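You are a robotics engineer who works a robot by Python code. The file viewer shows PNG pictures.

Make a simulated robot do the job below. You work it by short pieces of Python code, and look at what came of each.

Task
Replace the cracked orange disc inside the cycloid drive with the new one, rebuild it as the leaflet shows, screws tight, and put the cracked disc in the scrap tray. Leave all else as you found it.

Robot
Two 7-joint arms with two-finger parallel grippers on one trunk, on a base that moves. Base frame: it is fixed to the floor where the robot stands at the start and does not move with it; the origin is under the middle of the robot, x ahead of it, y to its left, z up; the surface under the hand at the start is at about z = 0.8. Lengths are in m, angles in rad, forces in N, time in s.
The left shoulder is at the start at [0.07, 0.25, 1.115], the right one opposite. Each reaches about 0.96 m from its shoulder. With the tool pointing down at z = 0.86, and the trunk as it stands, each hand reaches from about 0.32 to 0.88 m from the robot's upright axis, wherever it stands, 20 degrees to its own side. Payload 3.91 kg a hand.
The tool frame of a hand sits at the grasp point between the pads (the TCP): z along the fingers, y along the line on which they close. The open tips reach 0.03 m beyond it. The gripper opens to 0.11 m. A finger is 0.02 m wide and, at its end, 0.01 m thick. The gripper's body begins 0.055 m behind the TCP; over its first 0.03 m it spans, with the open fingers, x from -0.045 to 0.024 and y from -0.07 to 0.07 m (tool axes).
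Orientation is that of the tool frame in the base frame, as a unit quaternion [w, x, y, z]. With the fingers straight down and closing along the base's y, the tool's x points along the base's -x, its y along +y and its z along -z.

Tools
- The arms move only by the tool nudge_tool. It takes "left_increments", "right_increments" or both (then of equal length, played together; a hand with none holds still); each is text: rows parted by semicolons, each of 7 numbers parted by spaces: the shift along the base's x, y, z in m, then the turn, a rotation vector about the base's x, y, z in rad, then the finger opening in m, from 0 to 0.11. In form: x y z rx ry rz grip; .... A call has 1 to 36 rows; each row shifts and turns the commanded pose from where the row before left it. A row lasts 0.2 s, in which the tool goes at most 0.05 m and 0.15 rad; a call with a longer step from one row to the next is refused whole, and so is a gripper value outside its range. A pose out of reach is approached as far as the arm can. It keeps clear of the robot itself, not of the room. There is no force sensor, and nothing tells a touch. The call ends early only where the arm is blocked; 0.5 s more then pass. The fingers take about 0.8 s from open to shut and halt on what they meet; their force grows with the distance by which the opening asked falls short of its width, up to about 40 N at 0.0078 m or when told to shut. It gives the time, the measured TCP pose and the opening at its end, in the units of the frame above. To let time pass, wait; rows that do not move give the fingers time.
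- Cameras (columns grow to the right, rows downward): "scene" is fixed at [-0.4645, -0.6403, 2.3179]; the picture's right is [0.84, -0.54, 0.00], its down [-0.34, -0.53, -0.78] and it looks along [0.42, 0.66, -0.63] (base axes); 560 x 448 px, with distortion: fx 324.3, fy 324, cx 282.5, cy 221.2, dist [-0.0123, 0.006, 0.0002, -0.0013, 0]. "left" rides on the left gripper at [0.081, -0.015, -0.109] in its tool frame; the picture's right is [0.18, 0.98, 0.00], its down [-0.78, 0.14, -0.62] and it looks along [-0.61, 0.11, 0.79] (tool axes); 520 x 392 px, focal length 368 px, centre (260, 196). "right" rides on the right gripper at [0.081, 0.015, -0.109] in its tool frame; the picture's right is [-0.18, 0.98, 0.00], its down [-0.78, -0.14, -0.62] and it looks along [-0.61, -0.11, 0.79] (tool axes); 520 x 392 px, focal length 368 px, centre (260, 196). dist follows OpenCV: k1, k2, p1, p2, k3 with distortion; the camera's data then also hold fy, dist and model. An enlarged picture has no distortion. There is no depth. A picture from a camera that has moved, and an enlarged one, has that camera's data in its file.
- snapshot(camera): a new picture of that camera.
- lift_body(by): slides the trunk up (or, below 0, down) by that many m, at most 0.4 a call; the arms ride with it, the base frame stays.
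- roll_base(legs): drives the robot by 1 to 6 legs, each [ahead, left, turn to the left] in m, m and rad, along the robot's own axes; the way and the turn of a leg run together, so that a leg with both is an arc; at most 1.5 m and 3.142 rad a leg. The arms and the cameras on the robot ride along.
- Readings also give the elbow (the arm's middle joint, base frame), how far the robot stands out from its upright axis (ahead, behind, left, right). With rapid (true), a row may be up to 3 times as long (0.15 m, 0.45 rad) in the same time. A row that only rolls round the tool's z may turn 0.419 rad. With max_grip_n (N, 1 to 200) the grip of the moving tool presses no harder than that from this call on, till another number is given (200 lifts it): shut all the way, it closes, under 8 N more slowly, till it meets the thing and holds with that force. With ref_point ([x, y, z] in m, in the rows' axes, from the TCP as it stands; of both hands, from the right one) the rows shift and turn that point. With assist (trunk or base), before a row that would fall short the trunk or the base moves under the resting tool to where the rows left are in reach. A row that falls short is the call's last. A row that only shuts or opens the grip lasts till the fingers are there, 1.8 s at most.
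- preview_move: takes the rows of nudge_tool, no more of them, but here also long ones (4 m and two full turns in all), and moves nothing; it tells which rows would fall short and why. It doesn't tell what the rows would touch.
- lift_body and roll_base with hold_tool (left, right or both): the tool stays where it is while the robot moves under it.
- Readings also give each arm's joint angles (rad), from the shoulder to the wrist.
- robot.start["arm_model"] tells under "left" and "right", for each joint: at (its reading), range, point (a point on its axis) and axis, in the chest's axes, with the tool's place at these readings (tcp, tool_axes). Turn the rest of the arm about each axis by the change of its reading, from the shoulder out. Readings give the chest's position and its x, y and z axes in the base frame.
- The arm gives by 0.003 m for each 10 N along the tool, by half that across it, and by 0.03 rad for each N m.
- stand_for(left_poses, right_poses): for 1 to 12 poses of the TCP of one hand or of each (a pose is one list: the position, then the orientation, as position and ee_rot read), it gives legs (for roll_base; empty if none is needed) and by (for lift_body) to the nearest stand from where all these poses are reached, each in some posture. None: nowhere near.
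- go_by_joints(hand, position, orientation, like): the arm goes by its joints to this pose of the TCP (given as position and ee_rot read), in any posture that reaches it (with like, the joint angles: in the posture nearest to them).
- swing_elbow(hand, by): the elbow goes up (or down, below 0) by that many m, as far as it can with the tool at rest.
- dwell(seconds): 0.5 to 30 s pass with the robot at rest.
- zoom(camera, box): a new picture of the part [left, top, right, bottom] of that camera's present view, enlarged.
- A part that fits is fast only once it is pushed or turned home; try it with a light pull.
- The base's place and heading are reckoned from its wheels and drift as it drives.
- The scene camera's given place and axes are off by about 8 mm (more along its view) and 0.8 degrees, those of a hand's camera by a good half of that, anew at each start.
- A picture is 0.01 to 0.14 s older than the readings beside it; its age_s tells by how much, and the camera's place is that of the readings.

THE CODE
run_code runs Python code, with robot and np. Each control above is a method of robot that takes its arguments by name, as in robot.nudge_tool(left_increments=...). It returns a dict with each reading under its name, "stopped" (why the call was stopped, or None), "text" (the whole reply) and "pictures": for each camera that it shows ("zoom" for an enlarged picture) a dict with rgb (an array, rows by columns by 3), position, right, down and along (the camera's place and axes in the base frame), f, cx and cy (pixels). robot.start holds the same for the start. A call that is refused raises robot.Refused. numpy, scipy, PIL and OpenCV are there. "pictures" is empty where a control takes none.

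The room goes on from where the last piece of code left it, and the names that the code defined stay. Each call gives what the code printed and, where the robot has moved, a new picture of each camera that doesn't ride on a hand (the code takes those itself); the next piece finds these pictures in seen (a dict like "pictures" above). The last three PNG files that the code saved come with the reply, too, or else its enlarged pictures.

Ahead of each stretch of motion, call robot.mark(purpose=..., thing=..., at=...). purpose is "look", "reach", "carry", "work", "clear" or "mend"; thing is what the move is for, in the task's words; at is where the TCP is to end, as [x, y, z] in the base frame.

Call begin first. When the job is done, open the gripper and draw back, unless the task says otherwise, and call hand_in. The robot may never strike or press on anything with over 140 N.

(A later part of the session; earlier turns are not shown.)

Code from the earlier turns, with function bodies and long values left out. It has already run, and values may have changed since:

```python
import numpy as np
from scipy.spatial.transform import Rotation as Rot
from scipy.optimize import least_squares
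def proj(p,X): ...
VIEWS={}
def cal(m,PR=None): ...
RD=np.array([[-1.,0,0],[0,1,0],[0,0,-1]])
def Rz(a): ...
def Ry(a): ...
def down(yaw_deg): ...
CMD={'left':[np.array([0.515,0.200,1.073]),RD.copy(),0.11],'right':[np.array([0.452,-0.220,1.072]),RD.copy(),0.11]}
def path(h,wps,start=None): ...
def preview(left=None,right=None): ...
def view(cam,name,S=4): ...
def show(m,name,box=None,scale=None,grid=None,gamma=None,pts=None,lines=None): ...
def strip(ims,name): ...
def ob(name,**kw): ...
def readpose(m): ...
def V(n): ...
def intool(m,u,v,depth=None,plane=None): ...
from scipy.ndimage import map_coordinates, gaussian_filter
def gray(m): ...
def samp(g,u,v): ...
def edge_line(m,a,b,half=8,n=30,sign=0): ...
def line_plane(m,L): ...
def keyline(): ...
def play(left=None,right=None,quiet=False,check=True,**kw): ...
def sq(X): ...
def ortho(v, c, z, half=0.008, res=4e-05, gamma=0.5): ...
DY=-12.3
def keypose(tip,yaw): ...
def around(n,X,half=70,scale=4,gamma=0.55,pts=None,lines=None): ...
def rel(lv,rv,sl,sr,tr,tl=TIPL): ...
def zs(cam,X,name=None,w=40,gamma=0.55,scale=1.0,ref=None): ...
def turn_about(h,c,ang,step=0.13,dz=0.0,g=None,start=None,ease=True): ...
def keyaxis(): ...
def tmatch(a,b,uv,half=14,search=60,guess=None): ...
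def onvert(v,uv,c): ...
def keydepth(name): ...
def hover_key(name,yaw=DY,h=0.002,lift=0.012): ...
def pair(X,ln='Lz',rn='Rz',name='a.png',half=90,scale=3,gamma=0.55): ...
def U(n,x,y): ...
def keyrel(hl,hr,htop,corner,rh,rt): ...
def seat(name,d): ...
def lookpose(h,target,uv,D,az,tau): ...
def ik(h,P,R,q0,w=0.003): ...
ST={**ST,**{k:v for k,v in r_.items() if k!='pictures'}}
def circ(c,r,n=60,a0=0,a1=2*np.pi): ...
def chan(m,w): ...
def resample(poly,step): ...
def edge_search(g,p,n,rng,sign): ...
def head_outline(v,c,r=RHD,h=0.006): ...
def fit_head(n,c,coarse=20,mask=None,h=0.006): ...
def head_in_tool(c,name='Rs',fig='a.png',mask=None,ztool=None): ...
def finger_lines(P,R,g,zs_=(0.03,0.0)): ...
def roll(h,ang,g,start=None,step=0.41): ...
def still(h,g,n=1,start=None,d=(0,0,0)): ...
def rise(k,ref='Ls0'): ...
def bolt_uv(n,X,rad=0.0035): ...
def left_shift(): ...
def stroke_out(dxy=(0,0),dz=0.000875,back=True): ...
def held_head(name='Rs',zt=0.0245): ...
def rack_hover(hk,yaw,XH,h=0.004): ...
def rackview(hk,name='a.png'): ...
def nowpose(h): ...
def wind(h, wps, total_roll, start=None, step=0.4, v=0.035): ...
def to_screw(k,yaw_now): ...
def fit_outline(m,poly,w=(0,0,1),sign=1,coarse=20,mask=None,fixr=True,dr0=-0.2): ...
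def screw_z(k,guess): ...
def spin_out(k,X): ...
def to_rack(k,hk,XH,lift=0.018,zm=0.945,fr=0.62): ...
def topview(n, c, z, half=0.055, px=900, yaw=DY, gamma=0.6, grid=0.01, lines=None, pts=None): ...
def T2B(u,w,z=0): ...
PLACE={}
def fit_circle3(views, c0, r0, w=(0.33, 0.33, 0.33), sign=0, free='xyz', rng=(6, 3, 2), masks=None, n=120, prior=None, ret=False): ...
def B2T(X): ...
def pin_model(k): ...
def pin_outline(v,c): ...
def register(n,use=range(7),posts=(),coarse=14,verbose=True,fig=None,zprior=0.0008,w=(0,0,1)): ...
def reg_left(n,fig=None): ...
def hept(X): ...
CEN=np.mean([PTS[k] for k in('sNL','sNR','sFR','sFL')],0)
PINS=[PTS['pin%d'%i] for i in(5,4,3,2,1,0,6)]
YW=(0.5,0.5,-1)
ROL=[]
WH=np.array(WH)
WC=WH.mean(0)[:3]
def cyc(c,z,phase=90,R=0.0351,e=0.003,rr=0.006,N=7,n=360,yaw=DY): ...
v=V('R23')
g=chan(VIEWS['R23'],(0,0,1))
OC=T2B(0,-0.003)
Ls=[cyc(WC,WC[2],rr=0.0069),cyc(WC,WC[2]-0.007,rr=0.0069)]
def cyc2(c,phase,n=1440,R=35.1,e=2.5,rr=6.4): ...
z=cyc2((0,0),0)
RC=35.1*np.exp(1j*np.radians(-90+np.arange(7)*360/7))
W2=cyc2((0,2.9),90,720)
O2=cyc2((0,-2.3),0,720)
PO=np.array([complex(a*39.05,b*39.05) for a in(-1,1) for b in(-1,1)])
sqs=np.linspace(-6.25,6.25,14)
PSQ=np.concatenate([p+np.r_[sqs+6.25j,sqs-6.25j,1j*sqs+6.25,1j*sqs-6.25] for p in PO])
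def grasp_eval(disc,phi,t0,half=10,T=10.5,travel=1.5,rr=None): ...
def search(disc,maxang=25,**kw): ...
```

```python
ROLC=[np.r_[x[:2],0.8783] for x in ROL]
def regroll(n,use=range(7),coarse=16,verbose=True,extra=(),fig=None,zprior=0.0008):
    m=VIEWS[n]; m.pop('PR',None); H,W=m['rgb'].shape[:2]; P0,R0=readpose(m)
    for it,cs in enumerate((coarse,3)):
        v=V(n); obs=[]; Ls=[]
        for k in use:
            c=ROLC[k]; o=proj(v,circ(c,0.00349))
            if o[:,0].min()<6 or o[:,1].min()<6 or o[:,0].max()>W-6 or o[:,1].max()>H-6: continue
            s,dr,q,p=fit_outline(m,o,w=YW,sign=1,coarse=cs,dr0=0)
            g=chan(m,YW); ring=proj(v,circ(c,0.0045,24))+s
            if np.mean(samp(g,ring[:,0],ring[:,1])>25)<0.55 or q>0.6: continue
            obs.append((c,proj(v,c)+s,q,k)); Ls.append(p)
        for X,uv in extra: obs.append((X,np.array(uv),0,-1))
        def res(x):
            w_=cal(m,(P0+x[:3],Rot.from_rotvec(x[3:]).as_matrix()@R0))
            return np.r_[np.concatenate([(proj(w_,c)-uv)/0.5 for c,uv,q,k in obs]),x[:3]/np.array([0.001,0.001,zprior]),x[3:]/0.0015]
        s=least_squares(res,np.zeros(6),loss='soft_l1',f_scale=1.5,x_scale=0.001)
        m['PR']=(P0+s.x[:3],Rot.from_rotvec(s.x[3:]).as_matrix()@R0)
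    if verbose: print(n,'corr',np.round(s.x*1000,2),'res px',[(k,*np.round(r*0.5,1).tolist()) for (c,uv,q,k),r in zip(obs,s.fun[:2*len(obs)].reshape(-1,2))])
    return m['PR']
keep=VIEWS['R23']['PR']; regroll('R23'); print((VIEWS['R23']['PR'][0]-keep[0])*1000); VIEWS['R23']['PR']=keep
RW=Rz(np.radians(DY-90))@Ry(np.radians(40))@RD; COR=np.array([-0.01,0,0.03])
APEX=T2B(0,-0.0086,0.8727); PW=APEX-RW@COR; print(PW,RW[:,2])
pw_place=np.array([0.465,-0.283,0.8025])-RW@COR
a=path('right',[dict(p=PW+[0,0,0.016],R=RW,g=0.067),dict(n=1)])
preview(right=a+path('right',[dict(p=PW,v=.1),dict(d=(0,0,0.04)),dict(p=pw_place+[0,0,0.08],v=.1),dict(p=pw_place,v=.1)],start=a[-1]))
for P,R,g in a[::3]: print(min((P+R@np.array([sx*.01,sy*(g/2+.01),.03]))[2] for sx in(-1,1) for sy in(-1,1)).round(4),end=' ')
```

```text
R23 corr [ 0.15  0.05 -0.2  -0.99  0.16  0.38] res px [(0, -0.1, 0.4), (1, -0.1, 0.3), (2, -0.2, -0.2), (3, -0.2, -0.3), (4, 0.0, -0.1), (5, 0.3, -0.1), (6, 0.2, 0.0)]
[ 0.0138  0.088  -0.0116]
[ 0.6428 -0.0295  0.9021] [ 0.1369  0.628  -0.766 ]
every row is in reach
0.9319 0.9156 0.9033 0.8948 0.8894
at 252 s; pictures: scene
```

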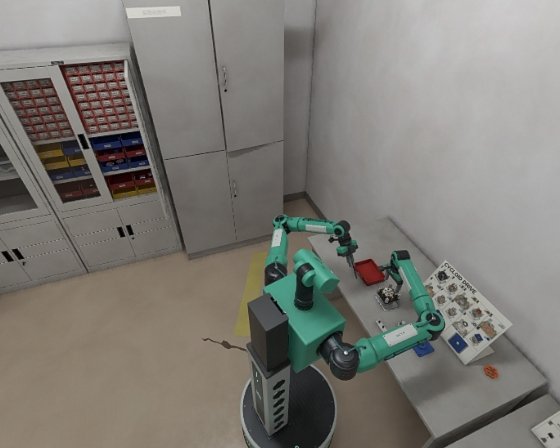

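```python
robot.mark(purpose='reach',thing='white disc',at=list(PW))
play(right=a)
def rview(n,**kw):
    view('right',n); return regroll(n,**kw)
P,R=rview('R24'); print('apex',B2T(P+R@COR)*1000,Rot.from_matrix(R@RW.T).as_rotvec())
show('R24','a.png',(500,100,1500,1000),gamma=.7,lines=[proj(V('R24'),np.array(L)) for L in finger_lines(P,R,ST['right_opening'])]);
```

```text
t=255.9 right pos [ 0.643  -0.029   0.9174] err mm [ 0.2  0.5 -0.7] rot [-0.0001  0.0009  0.001 ] open 0.067 q [1.328, 0.581, -1.346, 1.641, -1.52, 1.016, -0.393]
R24 corr [ 0.48 -0.68  0.07 -0.18  0.27  0.7 ] res px [(0, 0.5, 0.3), (1, 0.3, 0.1), (2, -0.2, -0.0), (3, -0.5, 0.2), (4, -0.2, 0.1), (5, 0.3, -1.0), (6, -0.3, -0.1)]
apex [  1.2519  -8.8624 888.3455] [0.0004 0.0015 0.0011]
at 256 s; pictures: scene, a.png
```

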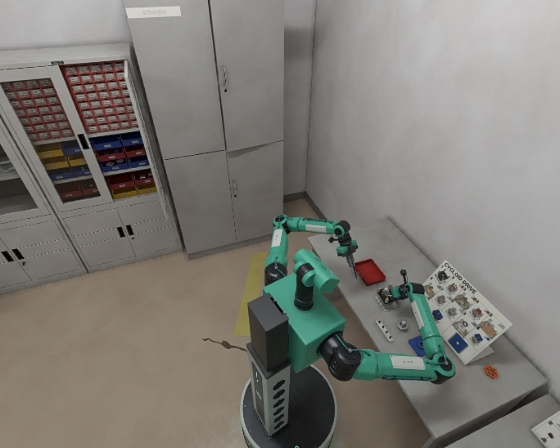

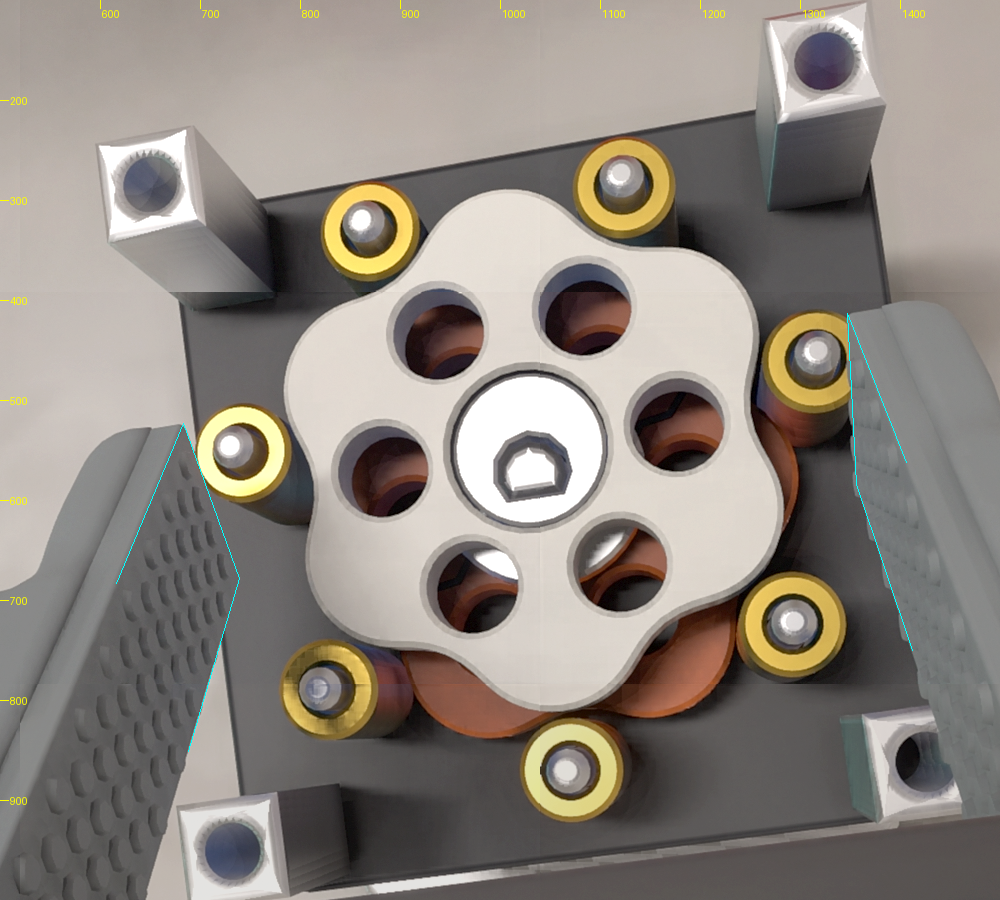

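```python
d=APEX-(P+R@COR)
play(right=path('right',[dict(d=(d[0],d[1],d[2]*0.35),n=1),dict(d=(0,0,d[2]*0.65),g=0.064,n=2,ease=False),dict(n=1)]))
P,R=rview('R25'); print('apex',B2T(P+R@COR)*1000)
show('R25','a.png',(500,100,1500,1000),gamma=.7)
zs('left',T2B(-0.025,-0.008,0.878),scale=1.6).save('b.png')
```

```text
t=256.9 right pos [ 0.6418 -0.0288  0.9019] err mm [ 0.2  0.2 -0.6] rot [-0.0028  0.0012  0.0009] open 0.0643 q [1.306, 0.583, -1.354, 1.639, -1.534, 0.998, -0.4]
R25 corr [ 0.89 -0.22  0.66  0.35  0.36  1.2 ] res px [(0, 0.6, 0.4), (1, 0.3, 0.1), (2, -0.2, 0.2), (3, -0.6, 0.1), (4, -0.2, -0.0), (5, 0.1, -0.9), (6, 0.0, -0.2)]
apex [ -0.2522  -9.0595 872.5155]
at 257 s; pictures: scene, a.png, b.png
```

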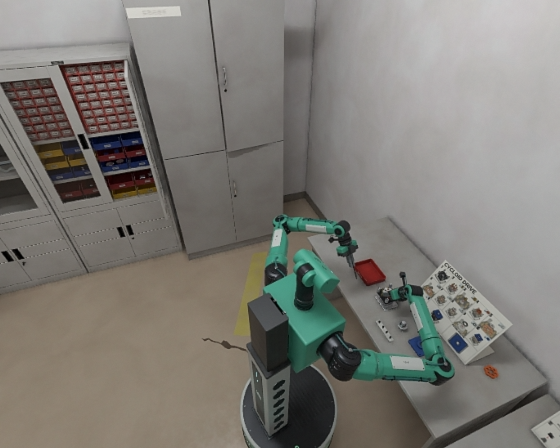

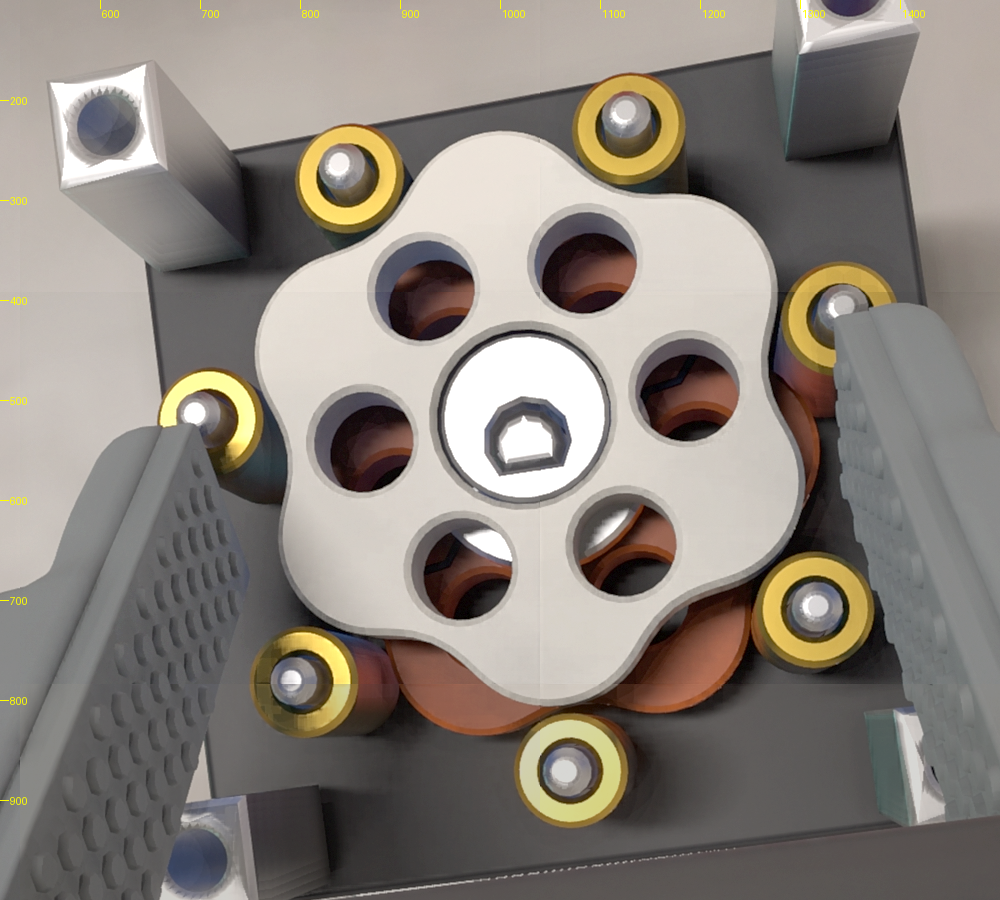

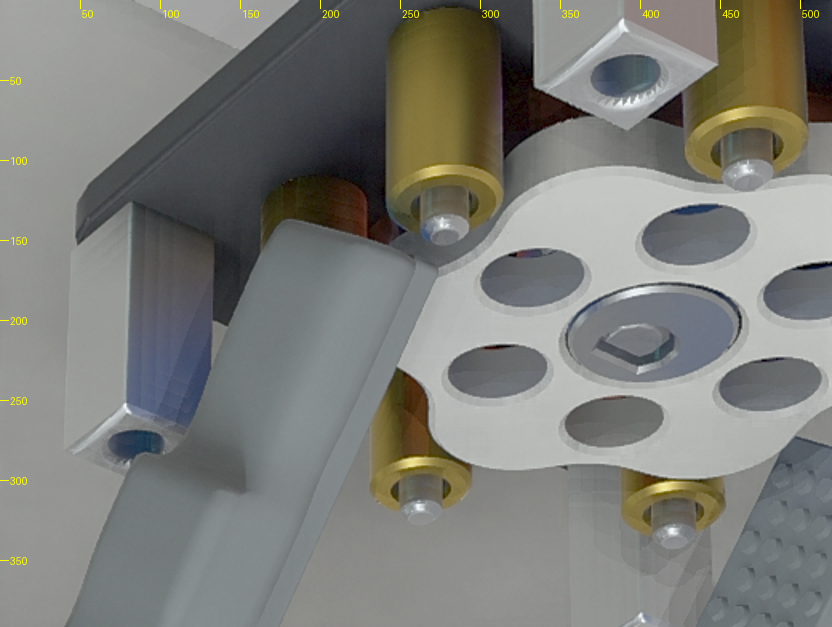

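```python
def fit_disc(n,c0,z,phase,w=(.33,.33,.33),sign=1,use=range(6),rh=0.00545,rng=(8,3,2),tilt=False):
    # six holes of a disc: returns centre, hole phase (table frame, deg)
    pts=[]
    for k in use:
        a=np.radians(phase+60*k+DY); c=np.array([c0[0]+0.01755*np.cos(a),c0[1]+0.01755*np.sin(a),z])
        v=V(n); s,dr,q,p=fit_outline(VIEWS[n],proj(v,circ(c,rh)),w=w,sign=sign,coarse=rng[0],dr0=0)
        pts.append((k,proj(v,c)+s,q))
    def model(x,k):
        a=np.radians(x[3]+60*k+DY); o=np.array([0.01755*np.cos(a),0.01755*np.sin(a),0]); 
        if tilt: o[2]=o[0]*x[4]+o[1]*x[5]
        return x[:3]+o
    x0=np.r_[c0[0],c0[1],z,phase,0,0][:6 if tilt else 4]
    s=least_squares(lambda x:np.concatenate([proj(V(n),model(x,k))-uv for k,uv,q in pts]),x0,loss='soft_l1',f_scale=0.5,x_scale=[.001,.001,.001,1,.01,.01][:len(x0)])
    print(n,'disc',B2T(s.x)*1000,'phase %.2f'%s.x[3],s.x[4:],'res',np.round(np.abs(s.fun).max(),2),'q',np.round([p[2] for p in pts],2)); return s.x
fit_disc('R25',WC,0.8778,0)
play(right=still('right',0.0,1,d=Rz(np.radians(DY))@[0.0002,0.0003,0]),max_grip_n=25)
P,R=rview('R26'); print('apex',B2T(P+R@COR)*1000); x=fit_disc('R26',WC,0.8778,0)
WIN=R.T@(x[:3]-P)
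robot.mark(purpose='carry',thing='white disc',at=list(pw_place))
play(right=path('right',[dict(d=(0,0,0.018),v=0.004)]))
view('right','R27'); show('R27','a.png',(500,100,1500,1000),gamma=.7)
zs('left',T2B(0,0,0.88),scale=1.8).save('b.png')
```

```text
R25 disc [  0.0724   2.8781 877.8756] phase 0.03 [] res 0.08 q [0.15 0.12 0.11 0.13 0.18 0.13]
t=257.8 right pos [ 0.6415 -0.0287  0.9017] err mm [-0.4  0.  -0.8] rot [0.0019 0.0025 0.0001] open 0.055 q [1.304, 0.583, -1.354, 1.641, -1.536, 0.995, -0.4]
R26 corr [ 0.32 -0.31 -0.75 -1.01  0.17  0.28] res px [(0, 0.3, 0.4), (1, 0.4, -0.0), (2, -0.3, -0.1), (3, -0.6, -0.2), (4, 1.3, 1.6), (5, -0.1, -1.1), (6, -0.4, -0.1)]
apex [ -0.6408  -8.9102 872.2645]
R26 disc [ -0.6264   3.2075 877.9922] phase -0.44 [] res 0.21 q [0.13 0.13 0.15 0.16 0.19 0.14]
t=259.3 right pos [ 0.6411 -0.0276  0.9191] err mm [-0.8  1.1 -1.4] rot [0.0032 0.0028 0.0032] open 0.055 q [1.328, 0.583, -1.34, 1.648, -1.52, 1.018, -0.386]
at 259 s; pictures: scene, a.png, b.png
```

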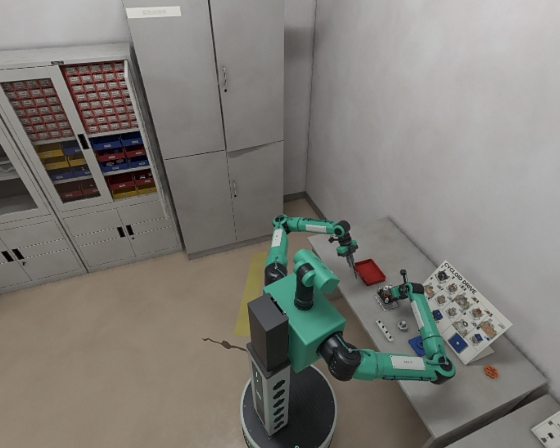

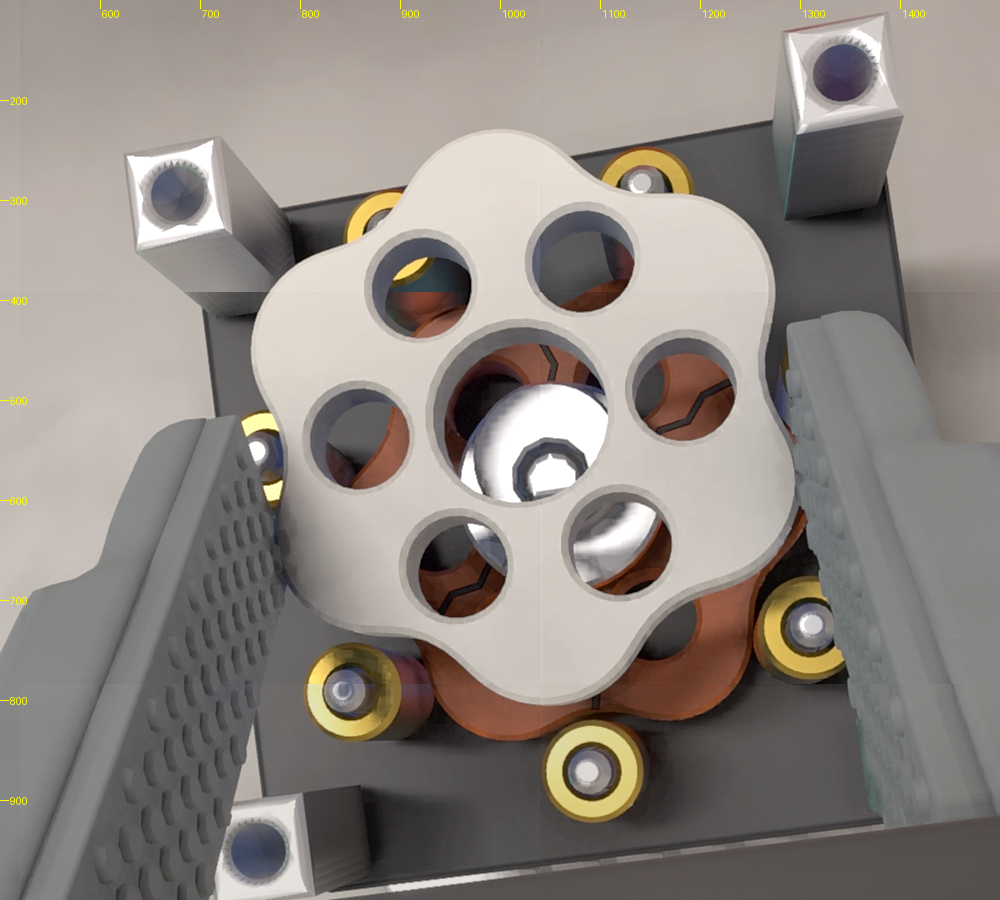

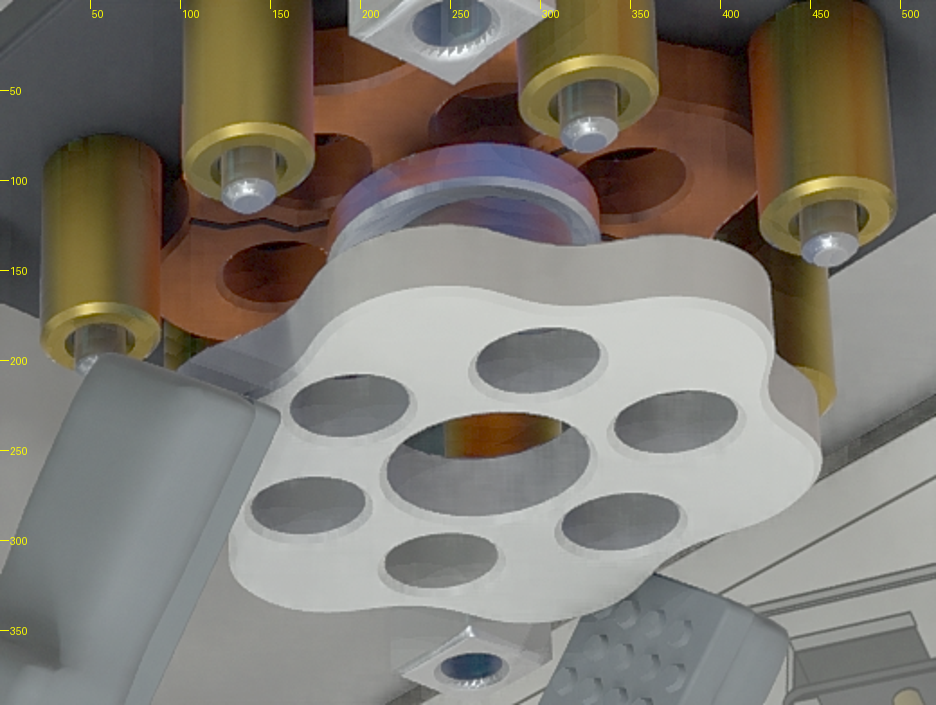

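```python
pw_place=np.array([0.465,-0.283,0.8012])-RW@COR
play(right=path('right',[dict(d=(-0.002,-0.004,0.016),n=1),dict(p=np.r_[pw_place[:2]+[0.055,0.08],0.925],ease=False,v=0.035),dict(p=pw_place+[0,0,0.035],ease=False,v=0.035),dict(p=pw_place+[0,0,0.008],n=2,ease=False),dict(p=pw_place,n=2,ease=False)]))
view('right','R28'); P,R=readpose(VIEWS['R28']); c=P+R@WIN; x=fit_disc('R28',c,c[2],0,tilt=True); print(x[:3],R.T@(x[:3]-P)*1000,WIN*1000)
show('R28','a.png',(500,100,1500,1000),gamma=.9,scale=.7)
```

```text
t=262.8 right pos [ 0.4632 -0.2931  0.831 ] err mm [0.7 1.3 0.4] rot [0.0035 0.0005 0.0008] open 0.055 q [0.967, 1.377, -1.299, 2.089, -1.29, 0.827, -0.897]
R28 disc [-119.5377 -293.6771  807.1797] phase -0.38 [-0.0066  0.0028] res 0.05 q [0.26 0.25 0.3  0.26 0.28 0.22]
[ 0.4677 -0.2712  0.8072] [ 2.971   0.0066 33.3885] [ 2.9612  0.0004 33.4135]
at 263 s; pictures: scene, a.png
```

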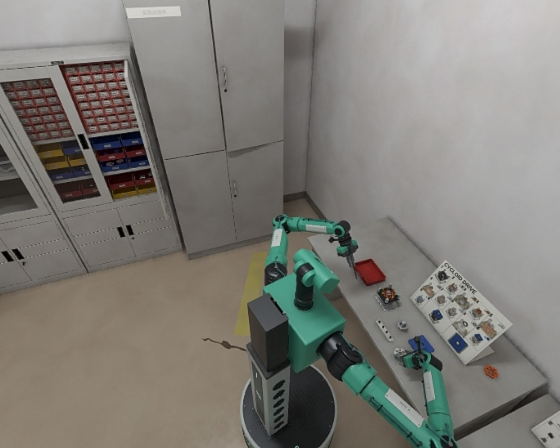

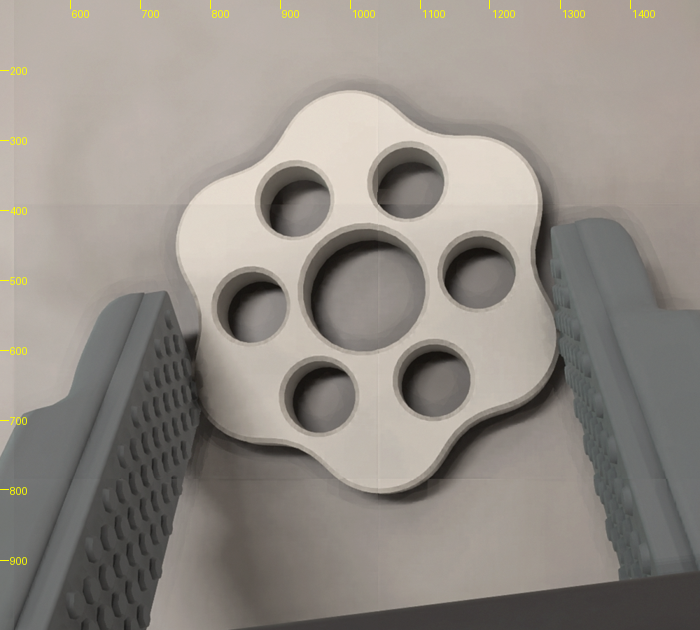

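```python
robot.mark(purpose='clear',thing='white disc',at=list(pw_place+[0,0,0.03]))
play(right=still('right',0.066,1)); PLACE['white']=[np.array(c) for c in CMD['right']]
view('right','R29'); x=fit_disc('R29',x[:3],x[2],0); WTAB=x.copy()
CAMC=T2B(0,0.0027,0.878)
robot.mark(purpose='reach',thing='upper cam',at=[CAMC[0],CAMC[1],0.902])
Rh=Rot.from_rotvec(0.45*Rot.from_matrix(down(DY)@RW.T).as_rotvec()).as_matrix()@RW
play(right=path('right',[dict(d=(0,0,0.03),n=1),dict(p=(0.545,-0.17,0.935),R=Rh,ease=False,w=0.145),dict(p=np.r_[CAMC[:2],0.94],R=down(DY),g=0.05,w=0.145),dict(n=1)]))
P,R=rview('R30'); view('left','L16'); show('R30','a.png',(550,100,1500,900),gamma=.8); show('L16','b.png',(1360,270,1740,540),gamma=.6)
```

```text
t=264.0 right pos [ 0.4626 -0.293   0.8291] err mm [ 0.1  1.4 -1.5] rot [0.0029 0.0001 0.0023] open 0.066 q [0.967, 1.374, -1.299, 2.091, -1.293, 0.827, -0.894]
R29 disc [-119.9118 -294.3676  806.0297] phase -0.34 [] res 0.05 q [0.13 0.12 0.11 0.12 0.13 0.18]
t=268.2 right pos [ 0.6468 -0.007   0.9399] err mm [-0.8  0.1 -0.1] rot [-0.002   0.0002  0.0002] open 0.0496 q [1.546, 0.251, -1.477, 1.372, -1.614, 1.651, -1.81]
R30 corr [-0.56  0.64 -0.51 -0.5   0.27  0.34] res px [(0, 0.0, 0.5), (1, -0.1, 0.1), (2, -0.2, -0.3), (5, 0.0, -0.2), (6, 0.2, -0.0)]
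at 268 s; pictures: scene, a.png, b.png
```

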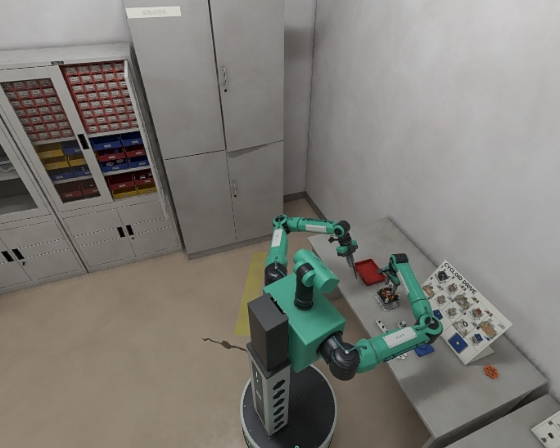

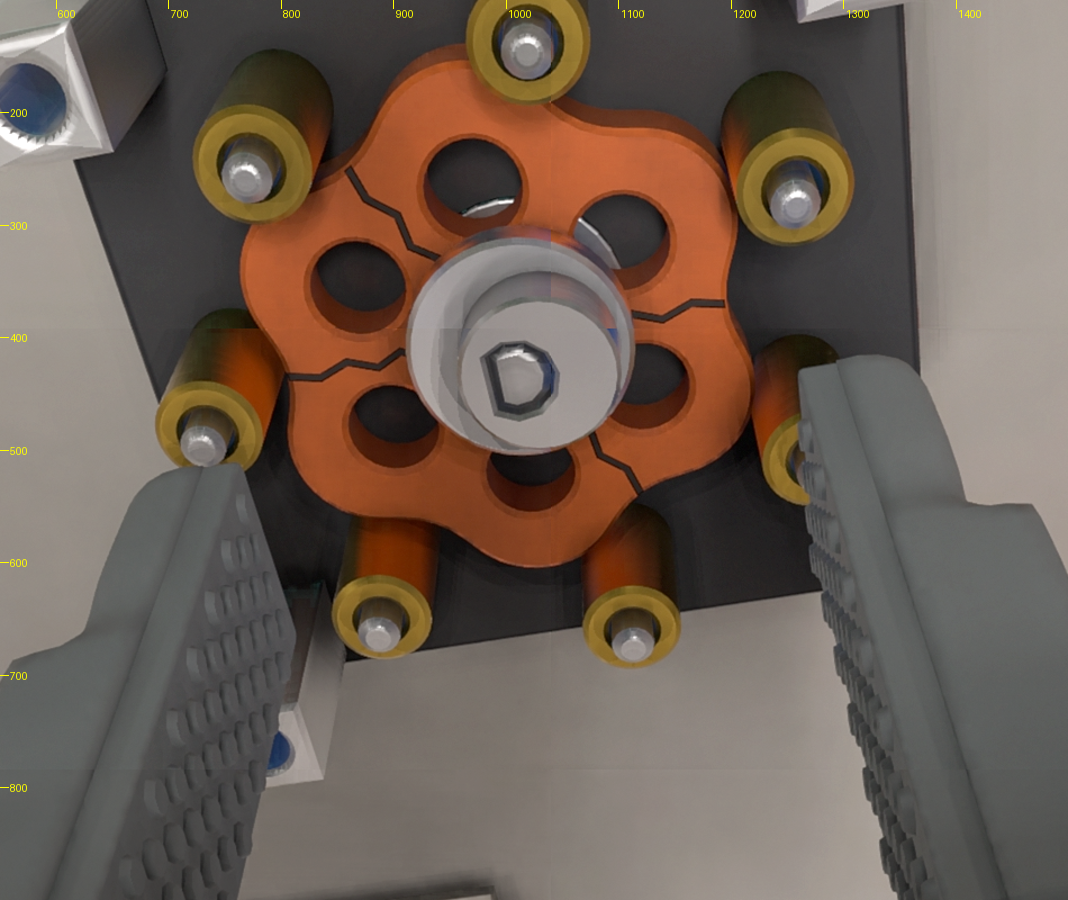

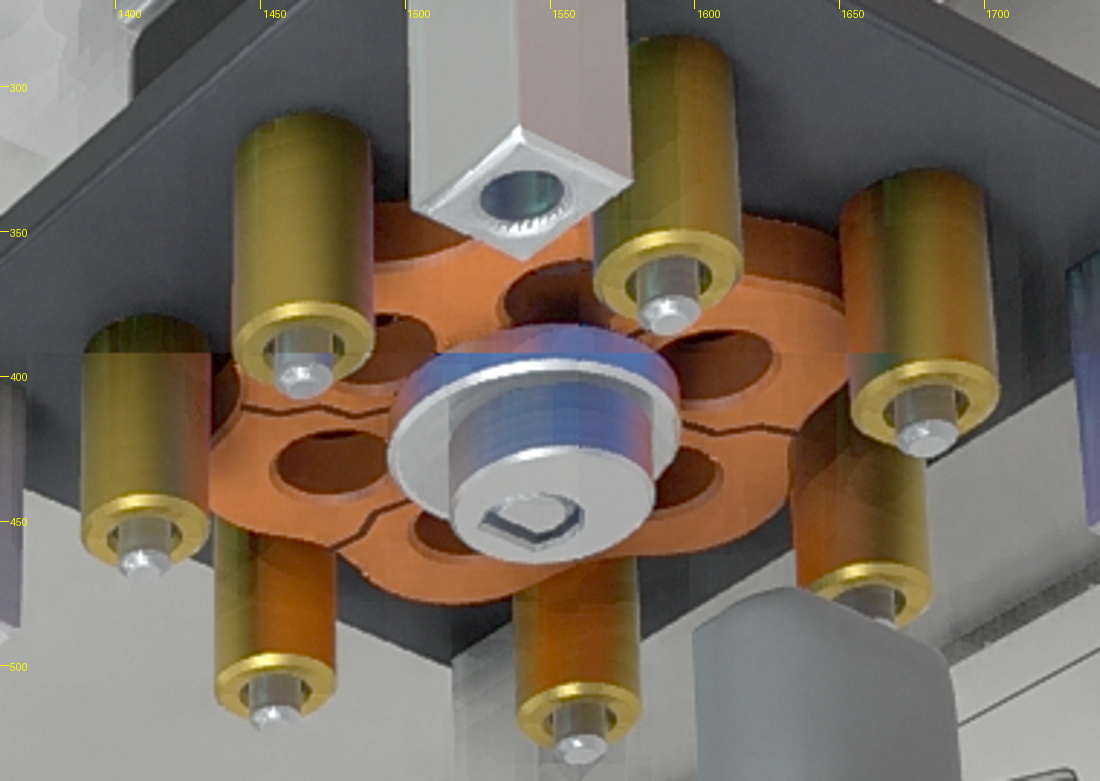

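```python
regroll('L16',coarse=8)
OW=(1,0,-1)
x=fit_disc('R30',T2B(0,-0.002),0.8668,0,w=(1,0,0),use=(3,4,5),rng=(6,))
for ang in(240,300,60):
    c=T2B(0.0175*np.cos(np.radians(ang)),-0.002+0.0175*np.sin(np.radians(ang)),0.8668)
    y,q=fit_circle3(['R30','L16'],c,0.0055,free='xyzr',w=(1,0,0),rng=(3,2,2),sign=1); print(ang,B2T(y)*1000,y[3]*1000,q)
cam_,q=fit_circle3(['R30','L16'],T2B(0,0.003,0.8782),0.0086,free='xyzr',rng=(3,2,2)); print('cam',B2T(cam_)*1000,cam_[3]*1000,q)
wa,q=fit_circle3(['R30','L16'],T2B(0,0.0,0.8712),0.0126,free='xyzr',rng=(3,2,2)); print('washer',B2T(wa)*1000,wa[3]*1000,q)
Ls=[circ(cam_[:3],cam_[3]),circ(wa[:3],wa[3]),circ(np.r_[wa[:2],0.8672],0.013),circ(np.r_[cam_[:2],0.8712],0.009)]
strip([show('R30',None,(890,280,1140,520),scale=2.4,gamma=1,lines=[proj(V('R30'),L) for L in Ls]),show('L16',None,(1480,365,1610,480),scale=5,gamma=.8,lines=[proj(V('L16'),L) for L in Ls])],'a.png')
topview('R25',CEN,0.8782,half=0.013,px=650,grid=0.002,gamma=1.5).save('b.png')
```

```text
L16 corr [-0.19  0.96 -0.09  0.5   0.3   0.4 ] res px [(0, -0.0, 0.1), (1, -0.1, 0.1), (2, 0.2, -0.2), (3, 0.2, -0.2), (4, -0.1, 0.4), (6, -0.2, -0.2)]
R30 disc [  0.4183  -1.7977 864.6895] phase -0.26 [] res 0.13 q [0.29 0.26 0.24]
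240 [ -8.3874 -17.3905 865.0021] 5.867559040676423 0.5858612984505427
300 [  8.9259 -17.4593 865.5387] 5.723185291381457 0.4436323558619675
60 [  9.2346  13.3975 864.7578] 5.448780370738387 0.1344314410450152
cam [ -0.2625   2.6983 878.4778] 8.528949068476997 0.1920742815332073
washer [  0.0705   0.3981 870.5582] 12.46577003739306 0.19801258870568111
at 268 s; pictures: a.png, b.png
```

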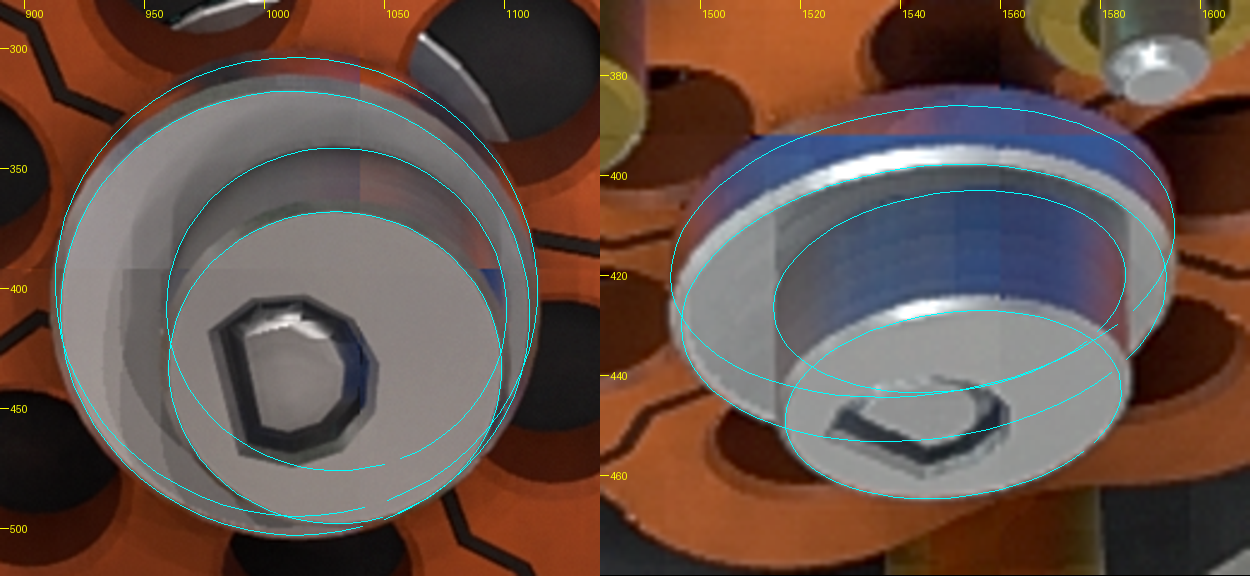

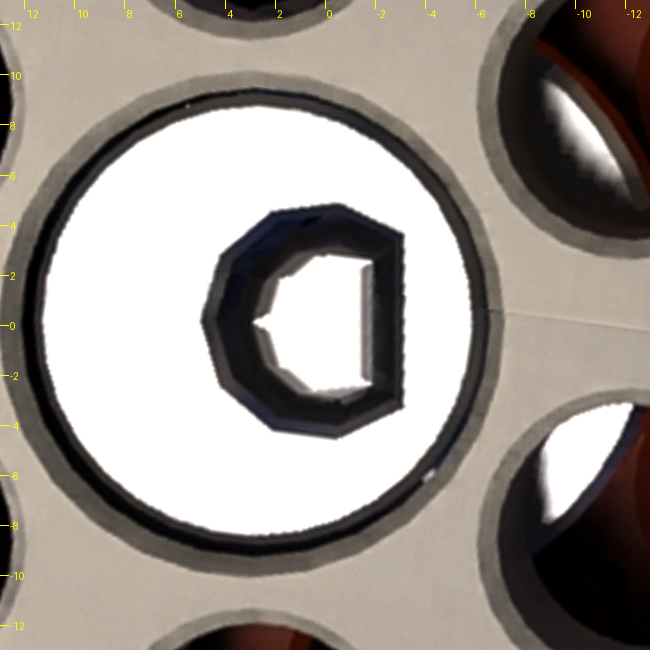

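```python
def go_reg(target,n,g=None,v=0.015,Rt=None,settle=1):
    # move so that the registered TCP of view n goes to target
    P,R=VIEWS[n]['PR']; wp=dict(d=np.array(target)-P,v=v)
    if g is not None: wp['g']=g
    if Rt is not None: wp['R']=Rt
    play(right=path('right',[wp]+[dict(n=1)]*settle))
go_reg(np.r_[cam_[:2],0.9024],'R30',g=0.025)
P,R=rview('R31'); print('cam in tool',R.T@(cam_[:3]-P)*1000)
```

```text
t=269.4 right pos [ 0.6459 -0.0059  0.9008] err mm [-2.5  1.3 -1.6] rot [ 0.0024  0.0038 -0.0018] open 0.0245 q [1.497, 0.251, -1.504, 1.367, -1.649, 1.602, -1.813]
R31 corr [ 0.46  0.36  0.21 -1.13  0.26  0.21] res px [(0, -0.1, 0.5), (2, -0.4, -0.2), (5, 0.1, -0.5), (6, 0.2, 0.3)]
cam in tool [-0.2963 -0.9348 23.032 ]
at 269 s; pictures: scene, 1094_zoom.png, 1095_zoom.png, 1096_zoom.png
```

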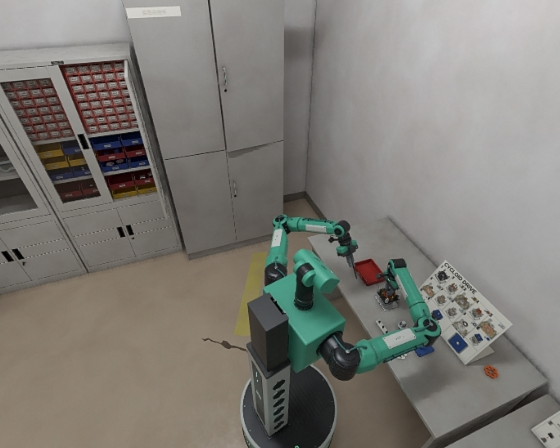

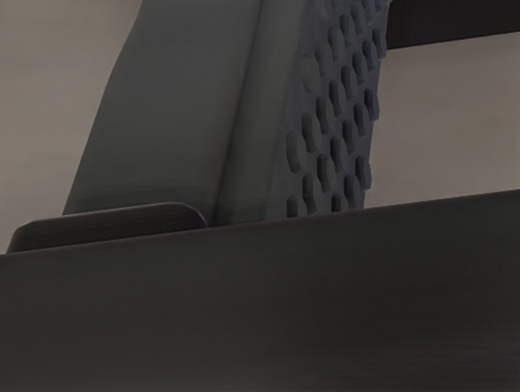

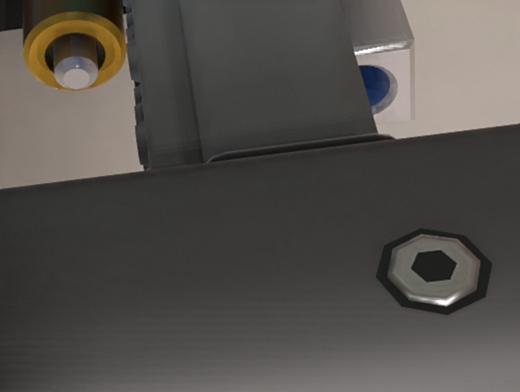

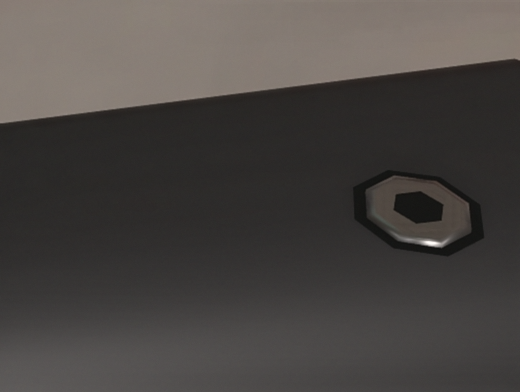

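```python
X=R.T@(cam_[:3]-P)
play(right=still('right',0.0,1,d=R@np.array([X[0],X[1],0])*[1,1,0]))
P,R=rview('R32'); y,q=fit_circle3(['R32'],cam_[:3],0.00853,free='xy',rng=(6,3,2)); CAMIN=R.T@(y[:3]-P); print('cam in tool',CAMIN*1000,q,B2T(P)*1000)
robot.mark(purpose='carry',thing='upper cam',at=[0.665,-0.155,0.831])
play(right=path('right',[dict(d=(0,0,0.018),v=0.005)]))
view('right','R33'); strip([show('R32',None,(820,380,1220,800),gamma=.9,scale=1.2,lines=[proj(V('R32'),circ(y[:3],y[3]))]),show('R33',None,(820,380,1220,800),gamma=.9,scale=1.2)],'a.png')
zs('left',T2B(0,0,0.88),scale=1.4).save('b.png')
```

```text
t=270.1 right pos [ 0.6471 -0.0069  0.9021] err mm [-1.4  1.3 -0.3] rot [ 0.0006  0.006  -0.0018] open 0.0171 q [1.499, 0.251, -1.503, 1.363, -1.648, 1.606, -1.817]
R32 corr [ 0.26  0.44 -0.05 -1.11 -0.05 -0.46] res px [(0, -0.1, 0.4), (3, -0.4, -0.1), (5, 0.3, -0.4), (6, 0.2, 0.1)]
cam in tool [ 0.0319 -0.1096 24.1843] 0.27782228651821994 [  0.5283   2.703  902.6612]
t=271.3 right pos [ 0.6487 -0.0078  0.9205] err mm [0.2 0.4 0.1] rot [ 0.0006  0.006  -0.0018] open 0.0168 q [1.524, 0.25, -1.489, 1.361, -1.628, 1.63, -1.819]
at 271 s; pictures: scene, a.png, b.png
```

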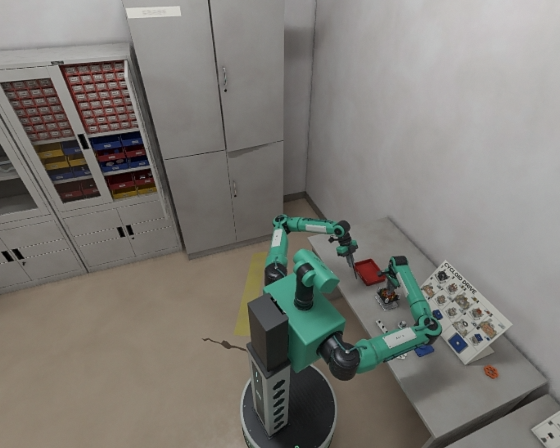

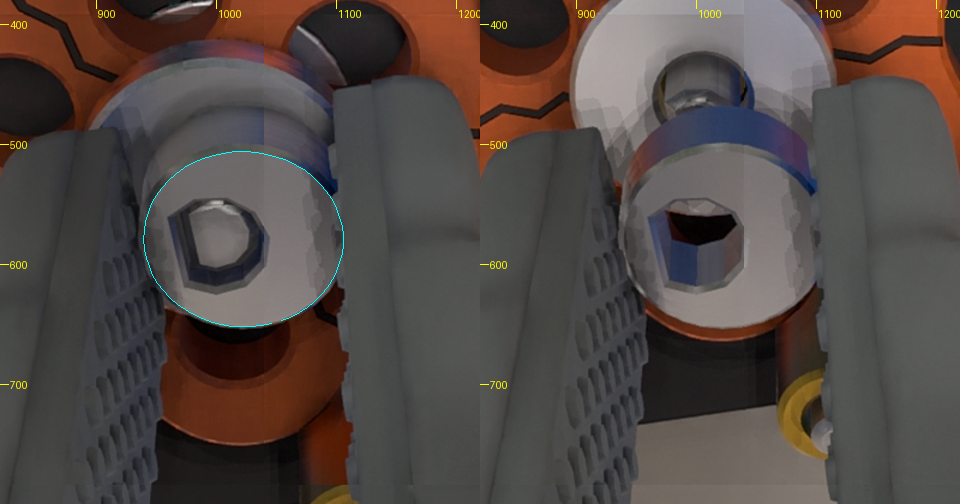

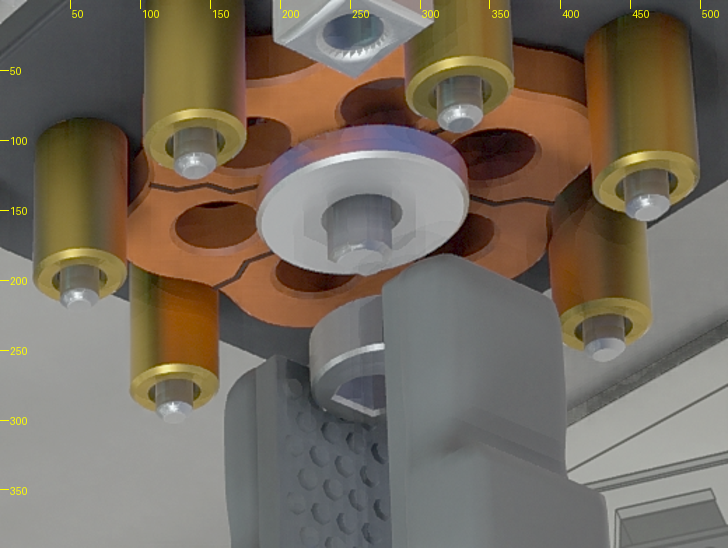

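```python
def carry_down(p,zsafe,frac=0.75,v=0.035):
    P0=CMD['right'][0]; 
    return path('right',[dict(p=np.r_[P0[:2]+0.08*(p-P0)[:2],zsafe],n=1),dict(p=np.r_[P0[:2]+frac*(p-P0)[:2],zsafe],ease=False,v=v),dict(p=p+[0,0,0.035],ease=False,v=v),dict(p=p+[0,0,0.007],n=2,ease=False),dict(p=p,n=2,ease=False)])
pcam=np.array([0.655,-0.155,0.8315])
play(right=carry_down(pcam,0.935))
view('right','R34')
robot.mark(purpose='clear',thing='upper cam',at=list(pcam+[0,0,0.03]))
play(right=still('right',0.028,1)); PLACE['cam']=[np.array(c) for c in CMD['right']]
view('right','R35'); print(tmatch('R34','R35',(1000,585),half=45,search=25))
robot.mark(purpose='reach',thing='washer',at=[wa[0],wa[1],0.897])
play(right=path('right',[dict(d=(0,0.002,0.03),n=1),dict(p=(0.652,-0.125,0.93),ease=False),dict(p=np.r_[wa[:2]+[0,-0.01],0.93],g=0.034,ease=False),dict(p=np.r_[wa[:2],0.903],n=2,ease=False),dict(n=1)]))
P,R=rview('R36'); y,q=fit_circle3(['R36'],wa[:3],wa[3],free='xy',rng=(6,3,2)); print(B2T(y)*1000,q,R.T@(y[:3]-P)*1000)
strip([show('R35',None,(820,380,1220,800),gamma=.9,scale=1.2),show('R36',None,(780,330,1280,800),gamma=.9,scale=1.07,lines=[proj(V('R36'),circ(y[:3],y[3]))])],'a.png')
```

```text
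t=274.0 right pos [ 0.6548 -0.1546  0.8321] err mm [-0.2  0.4  0.6] rot [ 0.0006  0.006  -0.0018] open 0.0168 q [1.396, 0.548, -1.531, 1.484, -1.712, 1.51, -1.988]
t=274.5 right pos [ 0.6551 -0.1542  0.8321] err mm [0.1 0.8 0.6] rot [-0.0013  0.0062 -0.0018] open 0.0277 q [1.396, 0.546, -1.531, 1.482, -1.712, 1.51, -1.988]
(array([1001.0373,  588.1267]), np.float32(0.9025478))
t=276.7 right pos [ 0.6456 -0.0095  0.9019] err mm [-1.6 -0.1 -1.1] rot [ 0.      0.     -0.0018] open 0.0335 q [1.494, 0.262, -1.494, 1.382, -1.658, 1.607, -1.808]
R36 corr [-0.34  0.83  0.28 -0.56  0.07 -1.02] res px [(1, -0.2, 0.2), (2, -0.2, -0.2), (5, 0.2, -0.3), (6, 0.1, 0.3)]
[  0.0093   0.366  870.5582] 0.2507882352809917 [-1.2874  0.7053 31.9863]
at 277 s; pictures: scene, a.png
```

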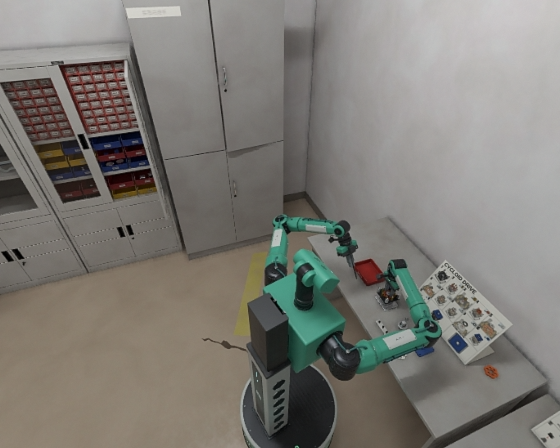

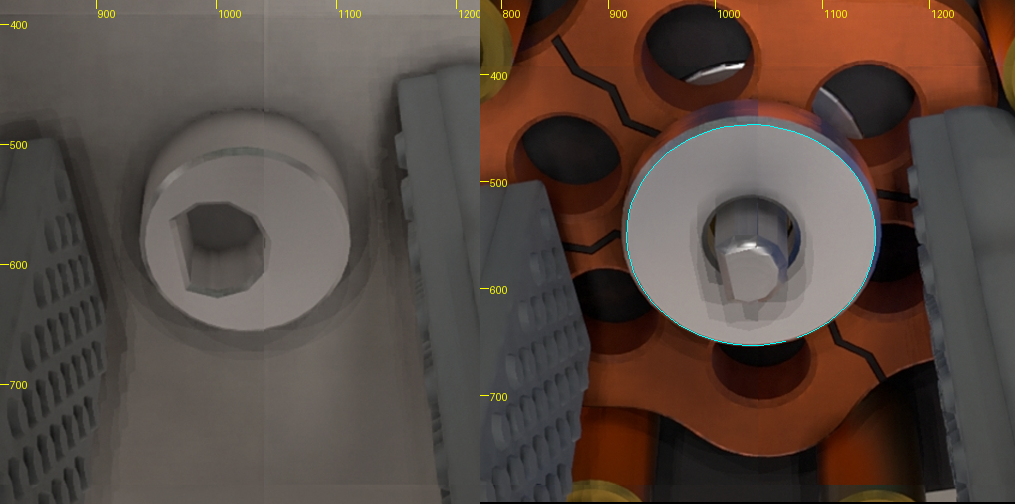

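```python
X=R.T@(y[:3]-P)
a=still('right',0.031,2,d=R@np.array([X[0],X[1],0])*[1,1,0]+[0,0,-(X[2]-0.0262)]); a+=still('right',0.0,1,start=a[-1]); play(right=a)
P,R=rview('R37'); y,q=fit_circle3(['R37'],wa[:3],wa[3],free='xy',rng=(6,3,2)); WAIN=R.T@(y[:3]-P); print('washer in tool',WAIN*1000,q,B2T(P)*1000)
pwa=np.array([0.697,-0.178,0.7995+0.005+WAIN[2]-0.0002])
robot.mark(purpose='carry',thing='washer',at=list(pwa))
play(right=path('right',[dict(d=(0,0,0.022),v=0.005)]))
view('right','R38'); strip([show('R37',None,(780,330,1280,800),gamma=.9,scale=1.0,lines=[proj(V('R37'),circ(y[:3],y[3]))]),show('R38',None,(780,330,1280,800),gamma=.9,scale=1.0)],'a.png')
zs('left',T2B(0,0,0.88),scale=1.4).save('b.png')
```

```text
t=278.2 right pos [ 0.6469 -0.0094  0.8979] err mm [-1.7 -0.4  0.7] rot [-0.0075  0.0048 -0.0038] open 0.0247 q [1.489, 0.253, -1.499, 1.368, -1.662, 1.609, -1.813]
R37 corr [ 0.22  0.91 -0.06 -0.73  0.1  -0.1 ] res px [(0, 0.0, 0.4), (2, -0.4, -0.1), (5, 0.1, -0.4), (6, 0.1, 0.1)]
washer in tool [ 0.199   0.0355 26.8087] 0.2770881861313017 [  0.2349   0.8314 897.3656]
t=279.8 right pos [ 0.6477 -0.0061  0.9205] err mm [-0.9  2.9  1.3] rot [-0.0035  0.0044 -0.0038] open 0.0247 q [1.517, 0.25, -1.484, 1.365, -1.639, 1.635, -1.813]
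at 280 s; pictures: scene, a.png, b.png
```

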